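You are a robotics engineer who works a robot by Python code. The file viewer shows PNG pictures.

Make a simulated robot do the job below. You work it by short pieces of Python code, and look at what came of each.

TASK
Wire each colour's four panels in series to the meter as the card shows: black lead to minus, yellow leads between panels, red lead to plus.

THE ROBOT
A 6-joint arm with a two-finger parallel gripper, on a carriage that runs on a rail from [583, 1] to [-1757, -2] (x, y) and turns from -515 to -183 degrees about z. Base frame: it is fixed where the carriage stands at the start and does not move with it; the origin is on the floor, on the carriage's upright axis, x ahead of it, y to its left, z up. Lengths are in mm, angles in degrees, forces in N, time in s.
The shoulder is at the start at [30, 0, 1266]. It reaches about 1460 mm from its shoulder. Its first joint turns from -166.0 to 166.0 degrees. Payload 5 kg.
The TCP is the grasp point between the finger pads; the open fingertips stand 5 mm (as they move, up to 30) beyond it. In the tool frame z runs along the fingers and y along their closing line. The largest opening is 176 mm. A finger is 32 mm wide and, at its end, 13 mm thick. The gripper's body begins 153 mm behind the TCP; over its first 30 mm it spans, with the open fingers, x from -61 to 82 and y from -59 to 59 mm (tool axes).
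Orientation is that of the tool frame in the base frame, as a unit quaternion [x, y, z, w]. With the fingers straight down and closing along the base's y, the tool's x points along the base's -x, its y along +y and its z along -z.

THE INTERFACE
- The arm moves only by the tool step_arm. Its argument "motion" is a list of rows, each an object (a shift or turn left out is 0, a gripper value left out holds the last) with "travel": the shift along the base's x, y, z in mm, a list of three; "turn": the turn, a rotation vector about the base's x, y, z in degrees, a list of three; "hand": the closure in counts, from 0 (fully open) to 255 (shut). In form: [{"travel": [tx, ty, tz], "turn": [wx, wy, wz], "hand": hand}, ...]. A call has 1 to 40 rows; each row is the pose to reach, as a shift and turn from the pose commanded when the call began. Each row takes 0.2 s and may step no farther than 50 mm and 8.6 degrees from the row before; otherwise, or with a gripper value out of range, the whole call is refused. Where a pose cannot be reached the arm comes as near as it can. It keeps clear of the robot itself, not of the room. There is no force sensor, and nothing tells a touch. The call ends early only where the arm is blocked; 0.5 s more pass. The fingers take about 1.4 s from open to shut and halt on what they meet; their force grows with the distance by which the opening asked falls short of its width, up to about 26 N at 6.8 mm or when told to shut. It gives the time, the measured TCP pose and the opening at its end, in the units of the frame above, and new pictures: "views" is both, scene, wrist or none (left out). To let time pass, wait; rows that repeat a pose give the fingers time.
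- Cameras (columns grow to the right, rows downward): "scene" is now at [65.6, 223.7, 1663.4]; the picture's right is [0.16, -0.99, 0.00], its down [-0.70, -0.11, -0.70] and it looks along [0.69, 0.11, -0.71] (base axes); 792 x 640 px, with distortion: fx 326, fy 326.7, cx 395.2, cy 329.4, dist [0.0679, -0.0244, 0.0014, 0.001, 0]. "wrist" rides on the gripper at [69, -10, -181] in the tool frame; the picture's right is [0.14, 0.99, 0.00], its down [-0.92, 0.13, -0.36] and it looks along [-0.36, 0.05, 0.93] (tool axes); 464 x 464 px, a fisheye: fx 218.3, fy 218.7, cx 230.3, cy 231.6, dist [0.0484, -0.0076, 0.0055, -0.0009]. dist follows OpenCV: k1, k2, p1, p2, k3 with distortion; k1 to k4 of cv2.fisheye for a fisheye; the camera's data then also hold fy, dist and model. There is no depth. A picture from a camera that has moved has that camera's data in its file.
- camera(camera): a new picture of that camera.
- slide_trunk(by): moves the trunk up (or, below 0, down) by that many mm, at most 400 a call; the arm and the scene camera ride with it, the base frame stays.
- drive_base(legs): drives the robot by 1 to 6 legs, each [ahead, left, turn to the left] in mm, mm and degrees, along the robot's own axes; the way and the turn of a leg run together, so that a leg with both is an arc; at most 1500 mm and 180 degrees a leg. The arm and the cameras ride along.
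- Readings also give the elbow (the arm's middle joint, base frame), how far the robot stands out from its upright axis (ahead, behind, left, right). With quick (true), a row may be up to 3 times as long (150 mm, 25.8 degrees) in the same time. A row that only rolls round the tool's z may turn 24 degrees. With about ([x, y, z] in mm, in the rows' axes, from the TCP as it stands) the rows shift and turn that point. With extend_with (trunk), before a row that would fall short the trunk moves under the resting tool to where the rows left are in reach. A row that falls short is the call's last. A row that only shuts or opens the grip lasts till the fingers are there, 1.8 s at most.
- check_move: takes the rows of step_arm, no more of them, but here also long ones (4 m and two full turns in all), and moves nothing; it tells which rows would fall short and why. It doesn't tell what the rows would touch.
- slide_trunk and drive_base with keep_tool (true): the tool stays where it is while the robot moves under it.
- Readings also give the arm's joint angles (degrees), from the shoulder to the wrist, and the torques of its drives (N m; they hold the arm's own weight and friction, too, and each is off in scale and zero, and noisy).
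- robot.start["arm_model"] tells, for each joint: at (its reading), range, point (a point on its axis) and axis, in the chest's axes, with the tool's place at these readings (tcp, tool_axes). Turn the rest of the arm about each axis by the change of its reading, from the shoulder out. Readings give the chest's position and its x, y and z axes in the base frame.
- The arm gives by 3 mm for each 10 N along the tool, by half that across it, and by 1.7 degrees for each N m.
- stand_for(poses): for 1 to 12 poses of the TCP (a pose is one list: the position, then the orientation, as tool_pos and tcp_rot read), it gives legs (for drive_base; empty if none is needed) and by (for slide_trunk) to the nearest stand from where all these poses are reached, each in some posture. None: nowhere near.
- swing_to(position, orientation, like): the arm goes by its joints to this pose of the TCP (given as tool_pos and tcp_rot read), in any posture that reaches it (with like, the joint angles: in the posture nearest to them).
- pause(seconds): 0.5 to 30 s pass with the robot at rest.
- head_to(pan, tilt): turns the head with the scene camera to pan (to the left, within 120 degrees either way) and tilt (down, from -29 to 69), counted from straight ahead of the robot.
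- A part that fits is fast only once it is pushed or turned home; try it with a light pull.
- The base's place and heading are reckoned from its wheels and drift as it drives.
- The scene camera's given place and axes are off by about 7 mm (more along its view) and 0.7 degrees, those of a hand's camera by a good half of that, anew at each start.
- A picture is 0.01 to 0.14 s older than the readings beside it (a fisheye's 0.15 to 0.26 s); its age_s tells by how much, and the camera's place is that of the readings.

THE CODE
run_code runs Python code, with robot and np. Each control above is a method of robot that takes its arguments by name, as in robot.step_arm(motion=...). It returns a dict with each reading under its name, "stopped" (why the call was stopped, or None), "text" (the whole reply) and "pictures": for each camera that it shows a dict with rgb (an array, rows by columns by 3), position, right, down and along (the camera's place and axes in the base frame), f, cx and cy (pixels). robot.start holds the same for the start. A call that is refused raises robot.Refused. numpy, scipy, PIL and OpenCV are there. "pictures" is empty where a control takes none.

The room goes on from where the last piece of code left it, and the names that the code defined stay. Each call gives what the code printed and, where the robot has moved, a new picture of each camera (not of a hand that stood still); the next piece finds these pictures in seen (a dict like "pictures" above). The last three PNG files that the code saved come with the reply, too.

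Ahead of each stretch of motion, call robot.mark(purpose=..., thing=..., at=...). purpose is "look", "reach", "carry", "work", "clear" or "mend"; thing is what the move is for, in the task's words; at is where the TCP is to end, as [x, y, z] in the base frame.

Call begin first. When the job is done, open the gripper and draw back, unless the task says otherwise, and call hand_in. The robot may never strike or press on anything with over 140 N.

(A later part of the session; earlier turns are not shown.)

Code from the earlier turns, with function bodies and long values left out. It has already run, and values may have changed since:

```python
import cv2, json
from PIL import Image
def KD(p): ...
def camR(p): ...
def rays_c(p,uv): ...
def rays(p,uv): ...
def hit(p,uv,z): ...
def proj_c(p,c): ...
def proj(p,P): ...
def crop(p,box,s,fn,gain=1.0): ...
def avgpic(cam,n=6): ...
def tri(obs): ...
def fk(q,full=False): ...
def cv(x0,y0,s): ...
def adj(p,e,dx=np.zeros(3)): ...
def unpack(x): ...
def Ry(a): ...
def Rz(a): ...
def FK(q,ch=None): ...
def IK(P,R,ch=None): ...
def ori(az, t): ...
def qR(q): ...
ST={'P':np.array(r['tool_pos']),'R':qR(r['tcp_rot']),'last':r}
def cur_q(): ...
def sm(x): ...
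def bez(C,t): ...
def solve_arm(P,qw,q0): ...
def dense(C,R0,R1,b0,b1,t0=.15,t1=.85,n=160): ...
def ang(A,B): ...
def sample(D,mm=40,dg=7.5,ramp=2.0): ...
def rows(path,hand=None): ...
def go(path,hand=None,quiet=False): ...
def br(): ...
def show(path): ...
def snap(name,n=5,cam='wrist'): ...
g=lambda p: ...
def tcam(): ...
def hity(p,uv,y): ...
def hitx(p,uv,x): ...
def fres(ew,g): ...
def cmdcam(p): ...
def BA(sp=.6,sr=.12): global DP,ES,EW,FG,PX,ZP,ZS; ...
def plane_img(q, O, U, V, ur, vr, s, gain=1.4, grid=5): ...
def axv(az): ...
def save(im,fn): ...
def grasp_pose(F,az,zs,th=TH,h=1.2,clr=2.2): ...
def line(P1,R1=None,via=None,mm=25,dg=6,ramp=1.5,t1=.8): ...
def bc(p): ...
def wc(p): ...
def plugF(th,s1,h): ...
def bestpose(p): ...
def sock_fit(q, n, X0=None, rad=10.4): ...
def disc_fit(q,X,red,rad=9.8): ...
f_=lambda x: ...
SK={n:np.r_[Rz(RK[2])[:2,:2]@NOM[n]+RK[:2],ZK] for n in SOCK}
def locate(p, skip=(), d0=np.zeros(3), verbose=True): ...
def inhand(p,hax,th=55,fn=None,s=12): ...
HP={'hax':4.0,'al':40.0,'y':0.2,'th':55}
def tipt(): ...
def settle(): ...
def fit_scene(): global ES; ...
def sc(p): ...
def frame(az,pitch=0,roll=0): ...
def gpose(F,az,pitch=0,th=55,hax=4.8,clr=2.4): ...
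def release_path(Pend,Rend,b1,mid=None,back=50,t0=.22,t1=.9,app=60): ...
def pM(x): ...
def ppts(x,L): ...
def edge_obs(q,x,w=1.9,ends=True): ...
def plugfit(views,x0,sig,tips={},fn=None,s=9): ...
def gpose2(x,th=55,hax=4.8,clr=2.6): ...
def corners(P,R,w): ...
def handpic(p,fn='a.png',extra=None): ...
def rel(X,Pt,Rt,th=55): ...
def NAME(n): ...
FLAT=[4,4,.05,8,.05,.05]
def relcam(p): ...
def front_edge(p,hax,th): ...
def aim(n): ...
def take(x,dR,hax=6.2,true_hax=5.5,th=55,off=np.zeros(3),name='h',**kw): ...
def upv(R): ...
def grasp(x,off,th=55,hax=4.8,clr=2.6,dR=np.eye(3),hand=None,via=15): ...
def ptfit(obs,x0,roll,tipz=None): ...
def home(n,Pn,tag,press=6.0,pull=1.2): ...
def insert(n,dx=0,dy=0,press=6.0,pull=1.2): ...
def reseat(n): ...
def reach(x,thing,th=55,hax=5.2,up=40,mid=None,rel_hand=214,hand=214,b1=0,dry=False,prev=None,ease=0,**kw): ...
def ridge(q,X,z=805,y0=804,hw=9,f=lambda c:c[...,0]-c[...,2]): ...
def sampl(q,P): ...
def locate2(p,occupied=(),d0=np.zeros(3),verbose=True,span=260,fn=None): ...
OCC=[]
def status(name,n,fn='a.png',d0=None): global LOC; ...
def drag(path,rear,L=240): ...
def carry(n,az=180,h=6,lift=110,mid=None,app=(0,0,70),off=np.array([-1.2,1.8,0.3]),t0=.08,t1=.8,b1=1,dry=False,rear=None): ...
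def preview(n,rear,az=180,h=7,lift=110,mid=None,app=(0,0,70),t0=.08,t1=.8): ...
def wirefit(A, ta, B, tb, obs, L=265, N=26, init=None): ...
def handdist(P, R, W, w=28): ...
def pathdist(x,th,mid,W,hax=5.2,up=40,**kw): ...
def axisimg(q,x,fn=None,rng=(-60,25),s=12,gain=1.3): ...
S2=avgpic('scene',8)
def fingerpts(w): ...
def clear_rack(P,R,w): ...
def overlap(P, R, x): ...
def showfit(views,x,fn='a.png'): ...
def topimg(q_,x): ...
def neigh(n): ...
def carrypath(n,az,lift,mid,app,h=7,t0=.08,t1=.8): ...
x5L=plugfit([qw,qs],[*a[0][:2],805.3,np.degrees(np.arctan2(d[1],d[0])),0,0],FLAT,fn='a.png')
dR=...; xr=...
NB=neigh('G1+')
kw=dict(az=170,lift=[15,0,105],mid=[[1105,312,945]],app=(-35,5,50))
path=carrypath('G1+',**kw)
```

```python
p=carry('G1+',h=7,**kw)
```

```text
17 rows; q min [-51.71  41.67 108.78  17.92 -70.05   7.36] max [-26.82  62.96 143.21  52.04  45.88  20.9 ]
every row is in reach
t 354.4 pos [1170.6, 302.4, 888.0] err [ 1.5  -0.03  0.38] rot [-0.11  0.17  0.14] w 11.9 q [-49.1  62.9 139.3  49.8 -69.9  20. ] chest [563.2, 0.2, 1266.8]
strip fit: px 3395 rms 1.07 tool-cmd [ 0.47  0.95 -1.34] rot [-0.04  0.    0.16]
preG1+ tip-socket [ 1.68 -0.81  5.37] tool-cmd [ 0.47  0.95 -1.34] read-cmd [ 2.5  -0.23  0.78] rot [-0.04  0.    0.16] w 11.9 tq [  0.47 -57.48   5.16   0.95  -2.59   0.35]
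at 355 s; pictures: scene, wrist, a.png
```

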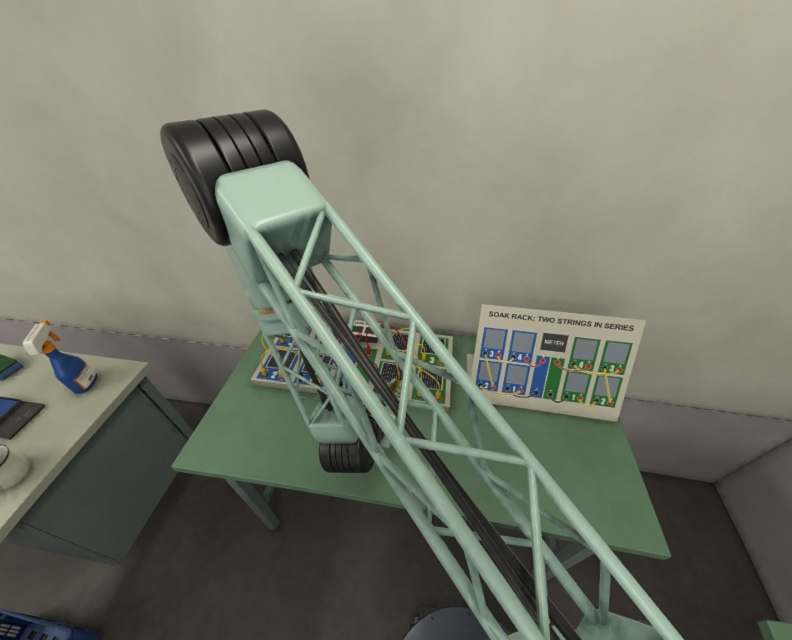

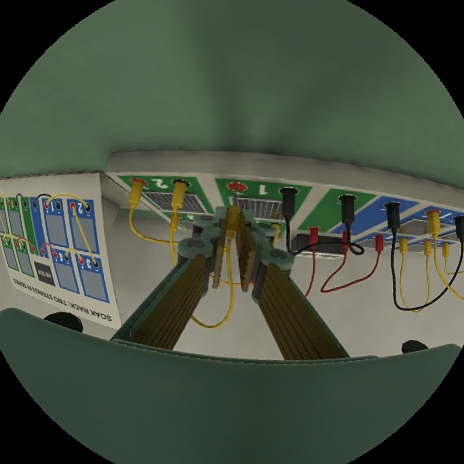

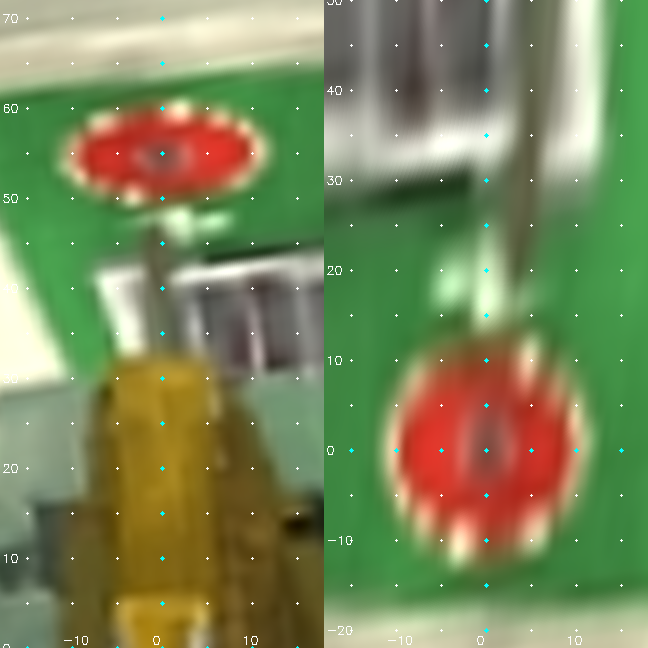

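```python
HP.update(y=-0.5); ok=insert('G1+',*aim('G1+'),press=6.5);print(ok)
```

```text
socket seen off by [-0.13  0.02  0.  ] 10.7 0.55
G1+_19_a tip-socket [ 0.31  0.16 -3.94] tool-cmd [ 0.92  1.08 -0.77] read-cmd [ 1.59 -0.65  0.75] rot [-0.04  0.01  0.18] w 11.9 tq [  0.1  -56.46   6.38   0.67  -1.86   0.45]
G1+_19_b tip-socket [ -0.39   0.13 -17.93] tool-cmd [-0.23  1.26  4.57] read-cmd [ 0.39 -0.15  5.25] rot [-0.18 -0.5   0.01] w 11.9 tq [ -1.57 -47.41   6.76  -2.15   3.08   0.32]
G1+_19_c tip-socket [ -0.53   0.19 -17.89] tool-cmd [ 0.53  1.11 -2.25] read-cmd [ 1.89 -0.75 -1.92] rot [-0.03  0.51  0.17] w 11.9 tq [  0.34 -60.92   6.55   1.29  -3.76   0.44]
HOLDS 17.93 17.89
True
at 359 s; pictures: scene, wrist, a.png
```

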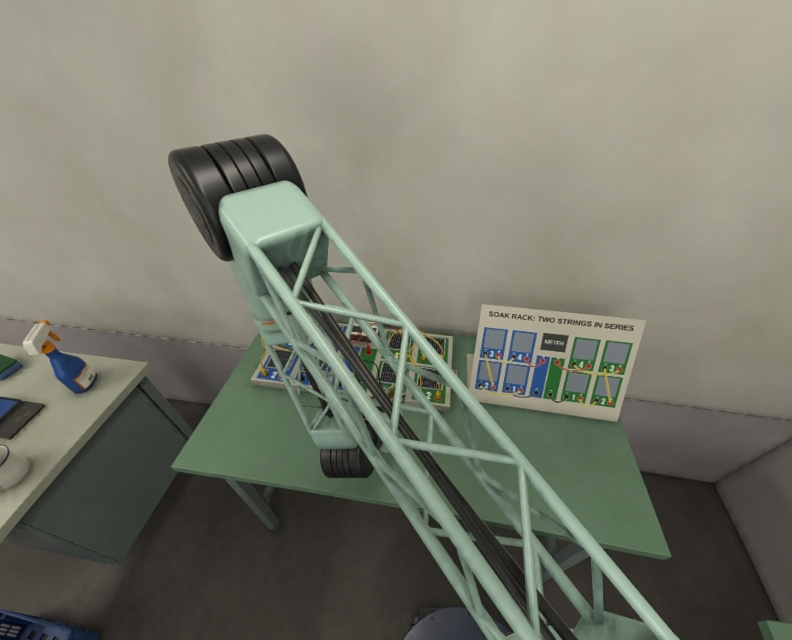

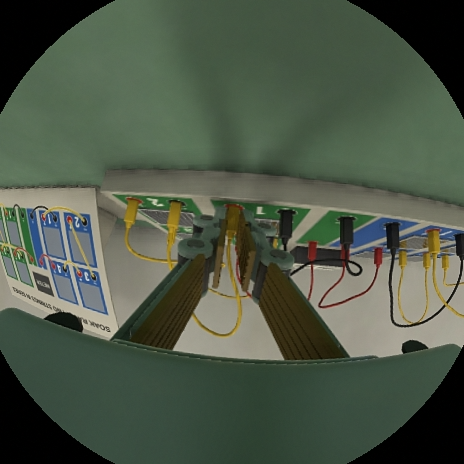

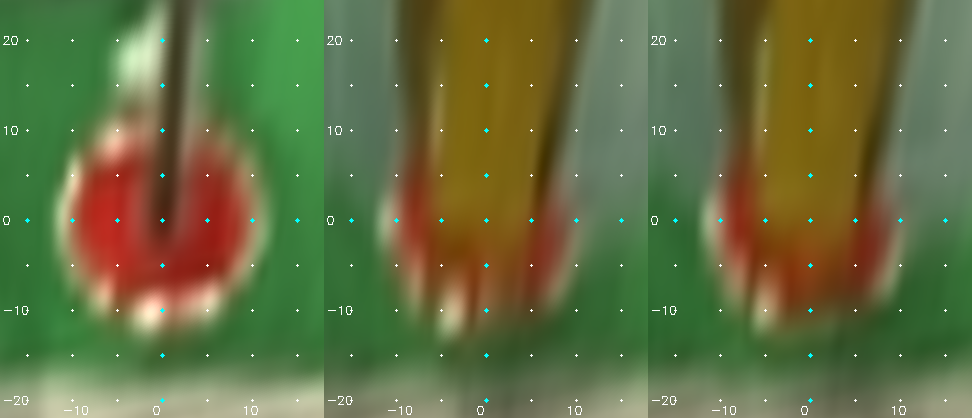

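```python
OCC.append('G1+')
Rend=ori(176,-50);Pend=np.array([1110,450,1020.]);z_=ST['R'][:,2];P0_=ST['P']
C=[P0_,P0_-z_*45,P0_-z_*80,[1100,380,1000],Pend];path=sample(dense(C,ST['R'],Rend,br(),1,.25,.95))
Q=np.array([e[2] for e in path]);print(len(path),Q.min(0),Q.max(0));print(robot.check_move(motion=rows(path))['text'])
for e in path:print((e[0]+e[1]@[0,0,30]).round())
```

```text
9 [-60.84  43.8  135.15  50.64 -70.76  -1.25] [-50.6   64.96 141.99  65.55 -49.56  22.85]
every row is in reach
[1184.  300.  854.]
[1167.  305.  868.]
[1146.  319.  894.]
[1135.  339.  921.]
[1130.  364.  947.]
[1128.  391.  970.]
[1130.  421.  989.]
[1132.  441.  998.]
[1133.  448. 1001.]
at 359 s; pictures: scene, wrist
```

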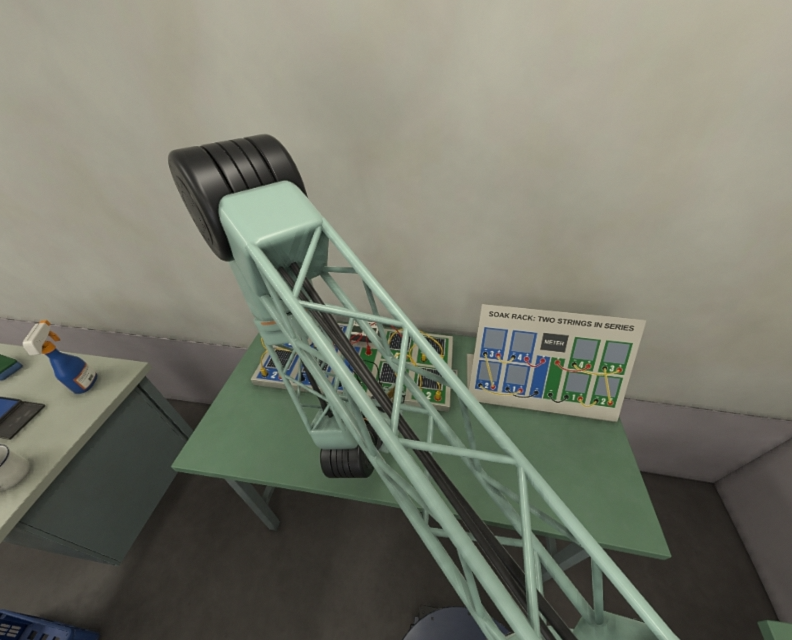

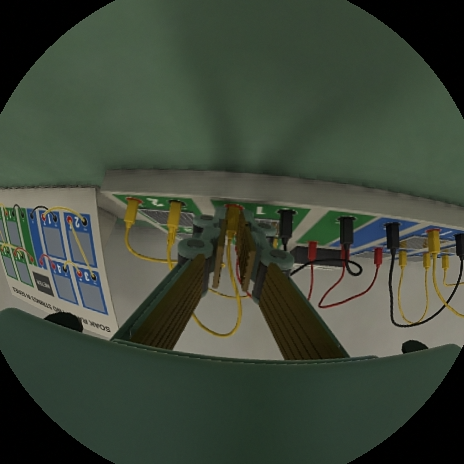

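```python
Pend=np.array([1095,450,1030.]);C=[P0_,P0_-z_*50,P0_-z_*85,[1090,370,1000],Pend];path=sample(dense(C,ST['R'],Rend,br(),1,.25,.95))
Q=np.array([e[2] for e in path]);ck=robot.check_move(motion=rows(path))['text'];print(len(path),Q.max(0),ck)
if 'every row' in ck:
    robot.mark(purpose="clear",thing="yellow plug in green panel 1 plus",at=[float(v) for v in Pend])
    go([(ST['P'],ST['R'])],hand=214,quiet=True)
    n=len(path);go(path,hand=[214]*4+[int(v) for v in np.linspace(175,0,n-4)]);settle()
    p=snap('final');pf=avgpic('wrist',10);Sf=avgpic('scene',8)
    save(np.array(Image.fromarray(np.clip(pf['rgb']*1.5,0,255).astype(np.uint8)).crop((70,90,400,270)).rotate(180).resize((1320,720),Image.BICUBIC)),'a.png')
```

```text
9 [-50.64  64.94 142.48  67.16 -49.49  22.97] every row is in reach
t 362.1 pos [1094.3, 448.8, 1030.1] err [-0.7 -1.2  0.1] rot [-0.05  0.31  0.05] w 175.8 q [-62.1  42.4 136.1  67.2 -49.1  -1.9] chest [562.9, 0.8, 1265.4]
at 363 s; pictures: scene, wrist, a.png
```

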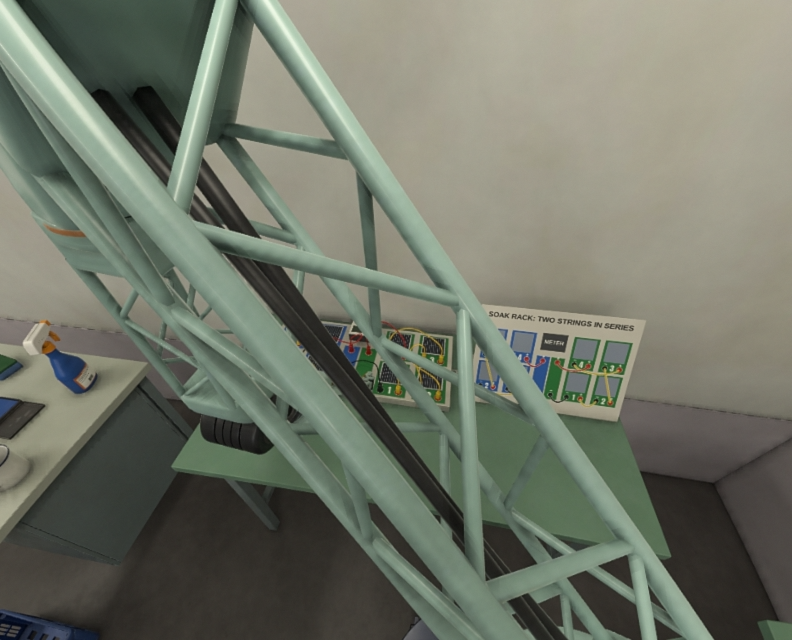

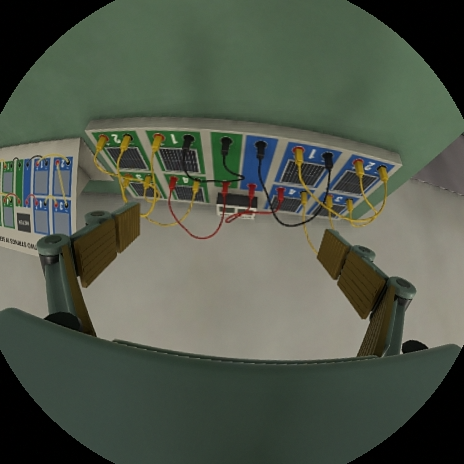

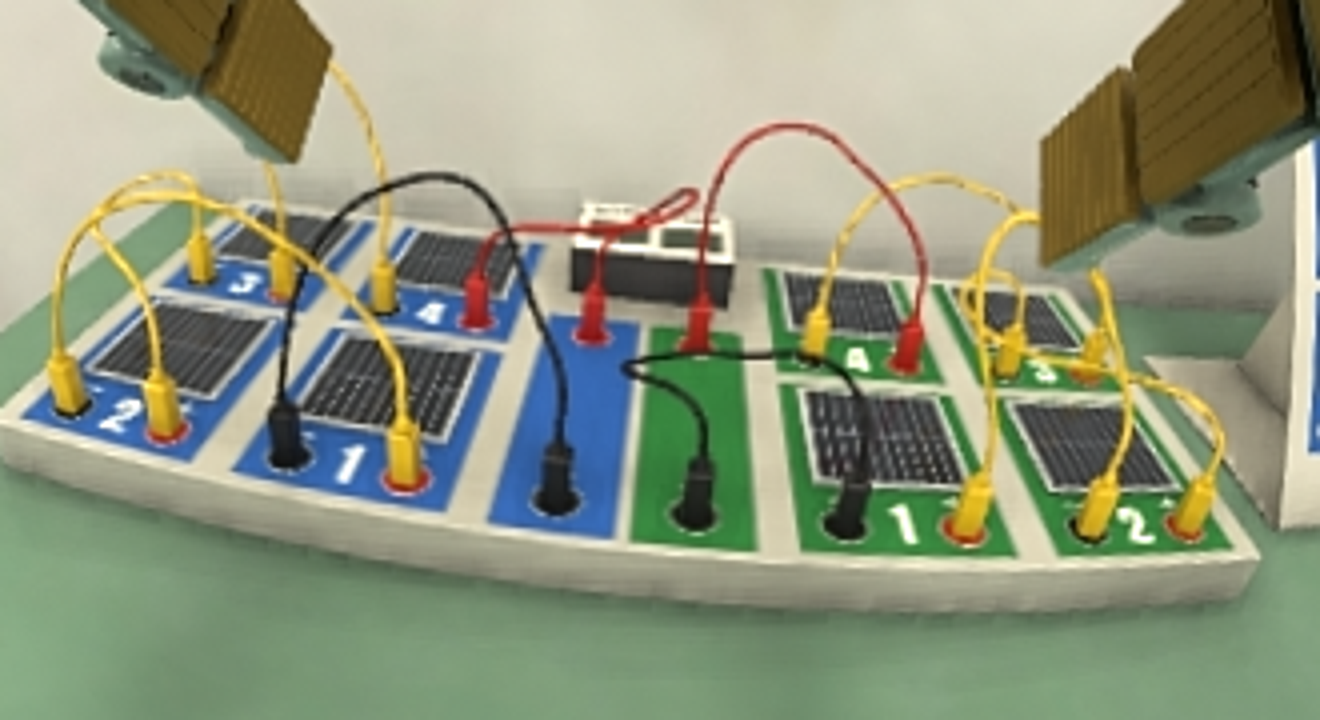

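```python
q,Pt,Rt=locate2(p,occupied=OCC,span=330);q['rgb']=pf['rgb']
order=[['B3-','B3+','B4-','B4+','BM+','GM+','G4-','G4+','G3-','G3+'],['B2-','B2+','B1-','B1+','BM-','GM-','G1-','G1+','G2-','G2+']]
R_=[]
for row in order:
    ims=[]
    for n in row:
        d=SK[n]-q['position'];d[2]=0;d/=np.linalg.norm(d);rt=np.array([d[1],-d[0],0])
        im=plane_img(q,SK[n]-d*6,rt,np.array([0,0,1.]),(-13,13),(-12,46),5,gain=1.9,grid=0)[0].copy()
        for z_ in(0,26):cv2.line(im,(0,int((46-z_)*5)),(18,int((46-z_)*5)),(0,255,255),1);cv2.line(im,(im.shape[1]-18,int((46-z_)*5)),(im.shape[1],int((46-z_)*5)),(0,255,255),1)
        cv2.putText(im,n,(4,18),cv2.FONT_HERSHEY_SIMPLEX,.6,(255,0,255),2);ims.append(im)
    R_.append(np.hstack(ims))
save(np.vstack(R_),'a.png')
crop(S2,(462,298,652,425),6,'b.png',1.3)
save(np.hstack([np.array(Image.fromarray(np.clip(pf['rgb']*1.5,0,255).astype(np.uint8)).crop((208,190,264,228)).rotate(180).resize((672,456),Image.BICUBIC)),np.array(Image.fromarray(np.clip(S2['rgb']*1.2,0,255).astype(np.uint8)).crop((344,314,386,342)).resize((684,456),Image.BICUBIC))]),'c.png')
```

```text
strip fit: px 2775 rms 0.76 tool-cmd [-2.22  0.9   0.81] rot [0.08 0.22 0.18]
at 363 s; pictures: a.png, b.png, c.png
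```

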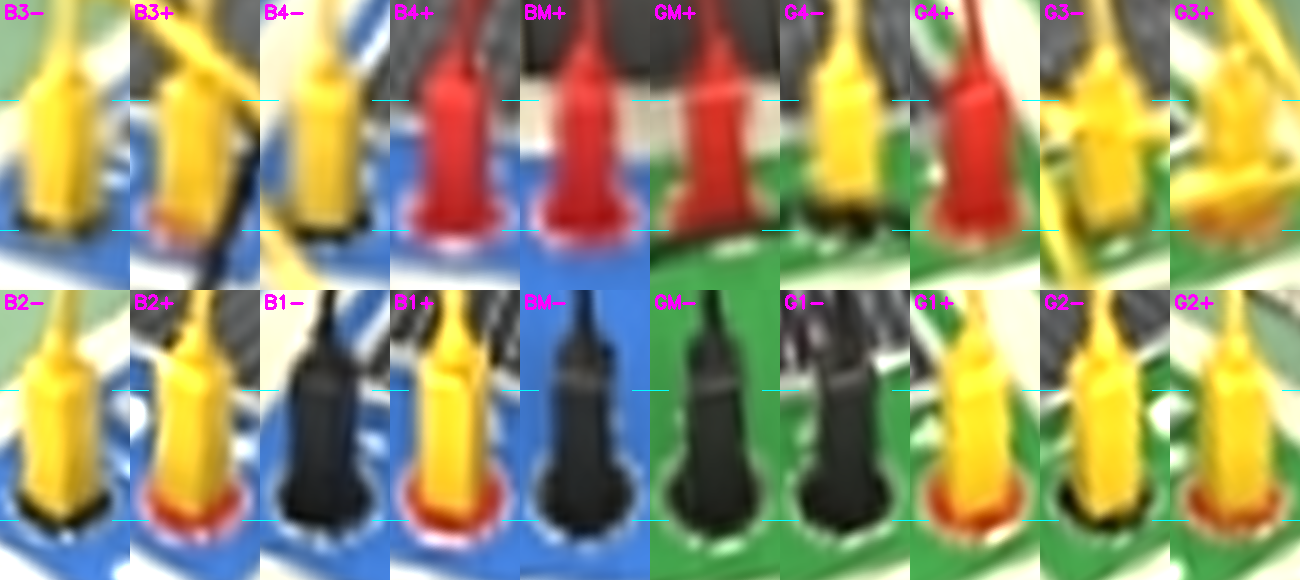

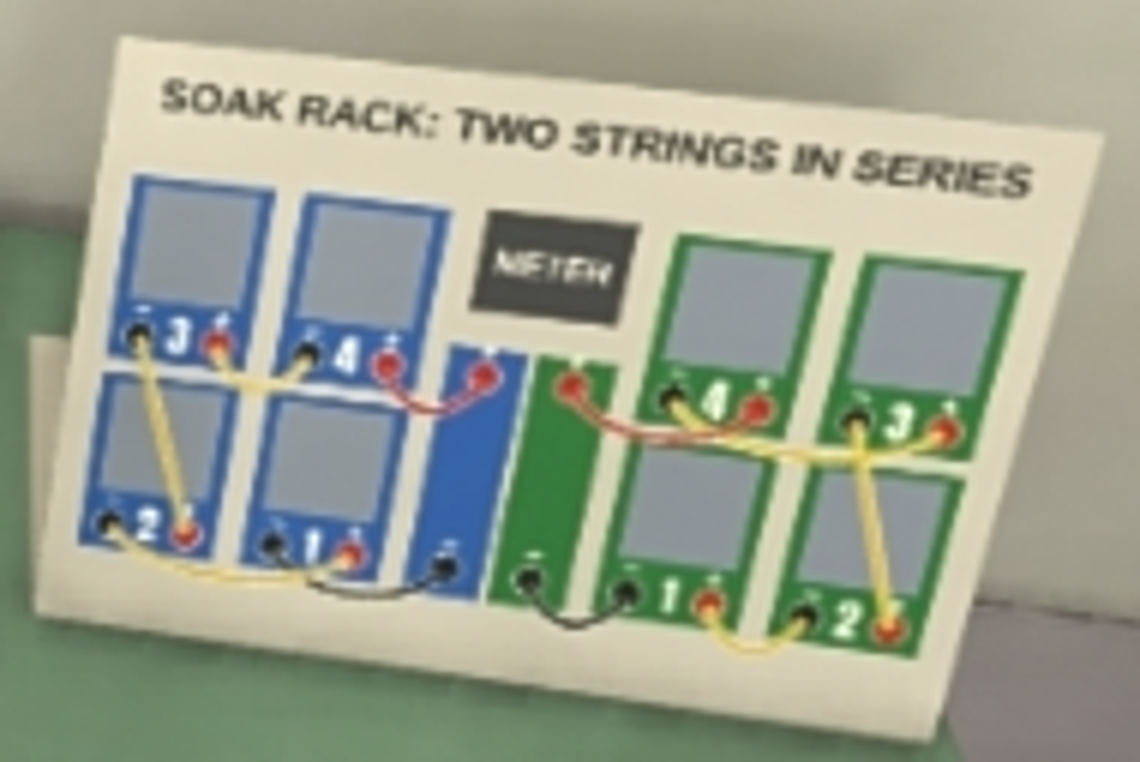

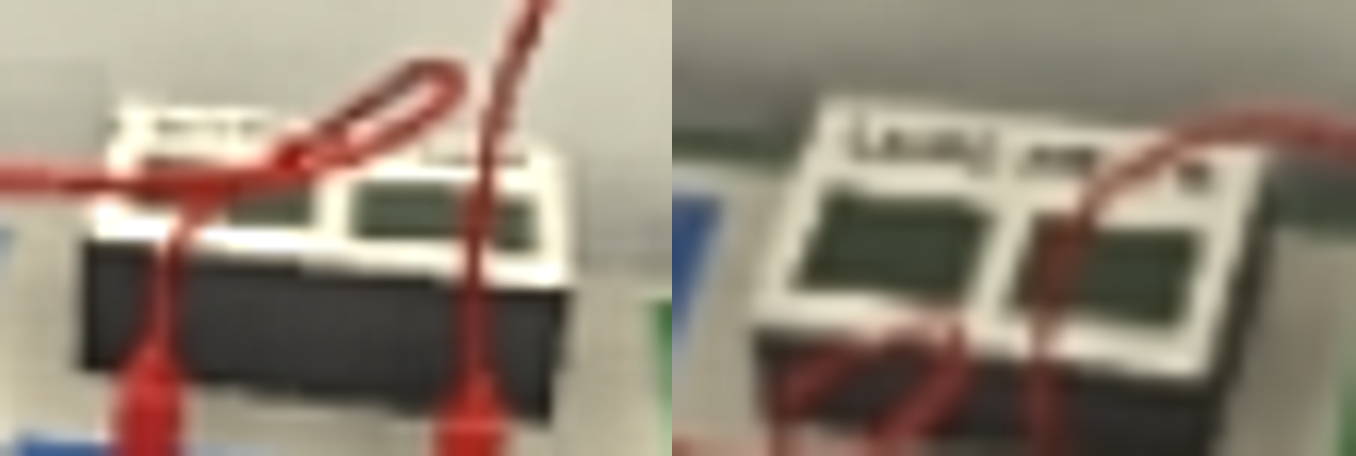

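Request:
hand_in()

```text
Handed in.
```

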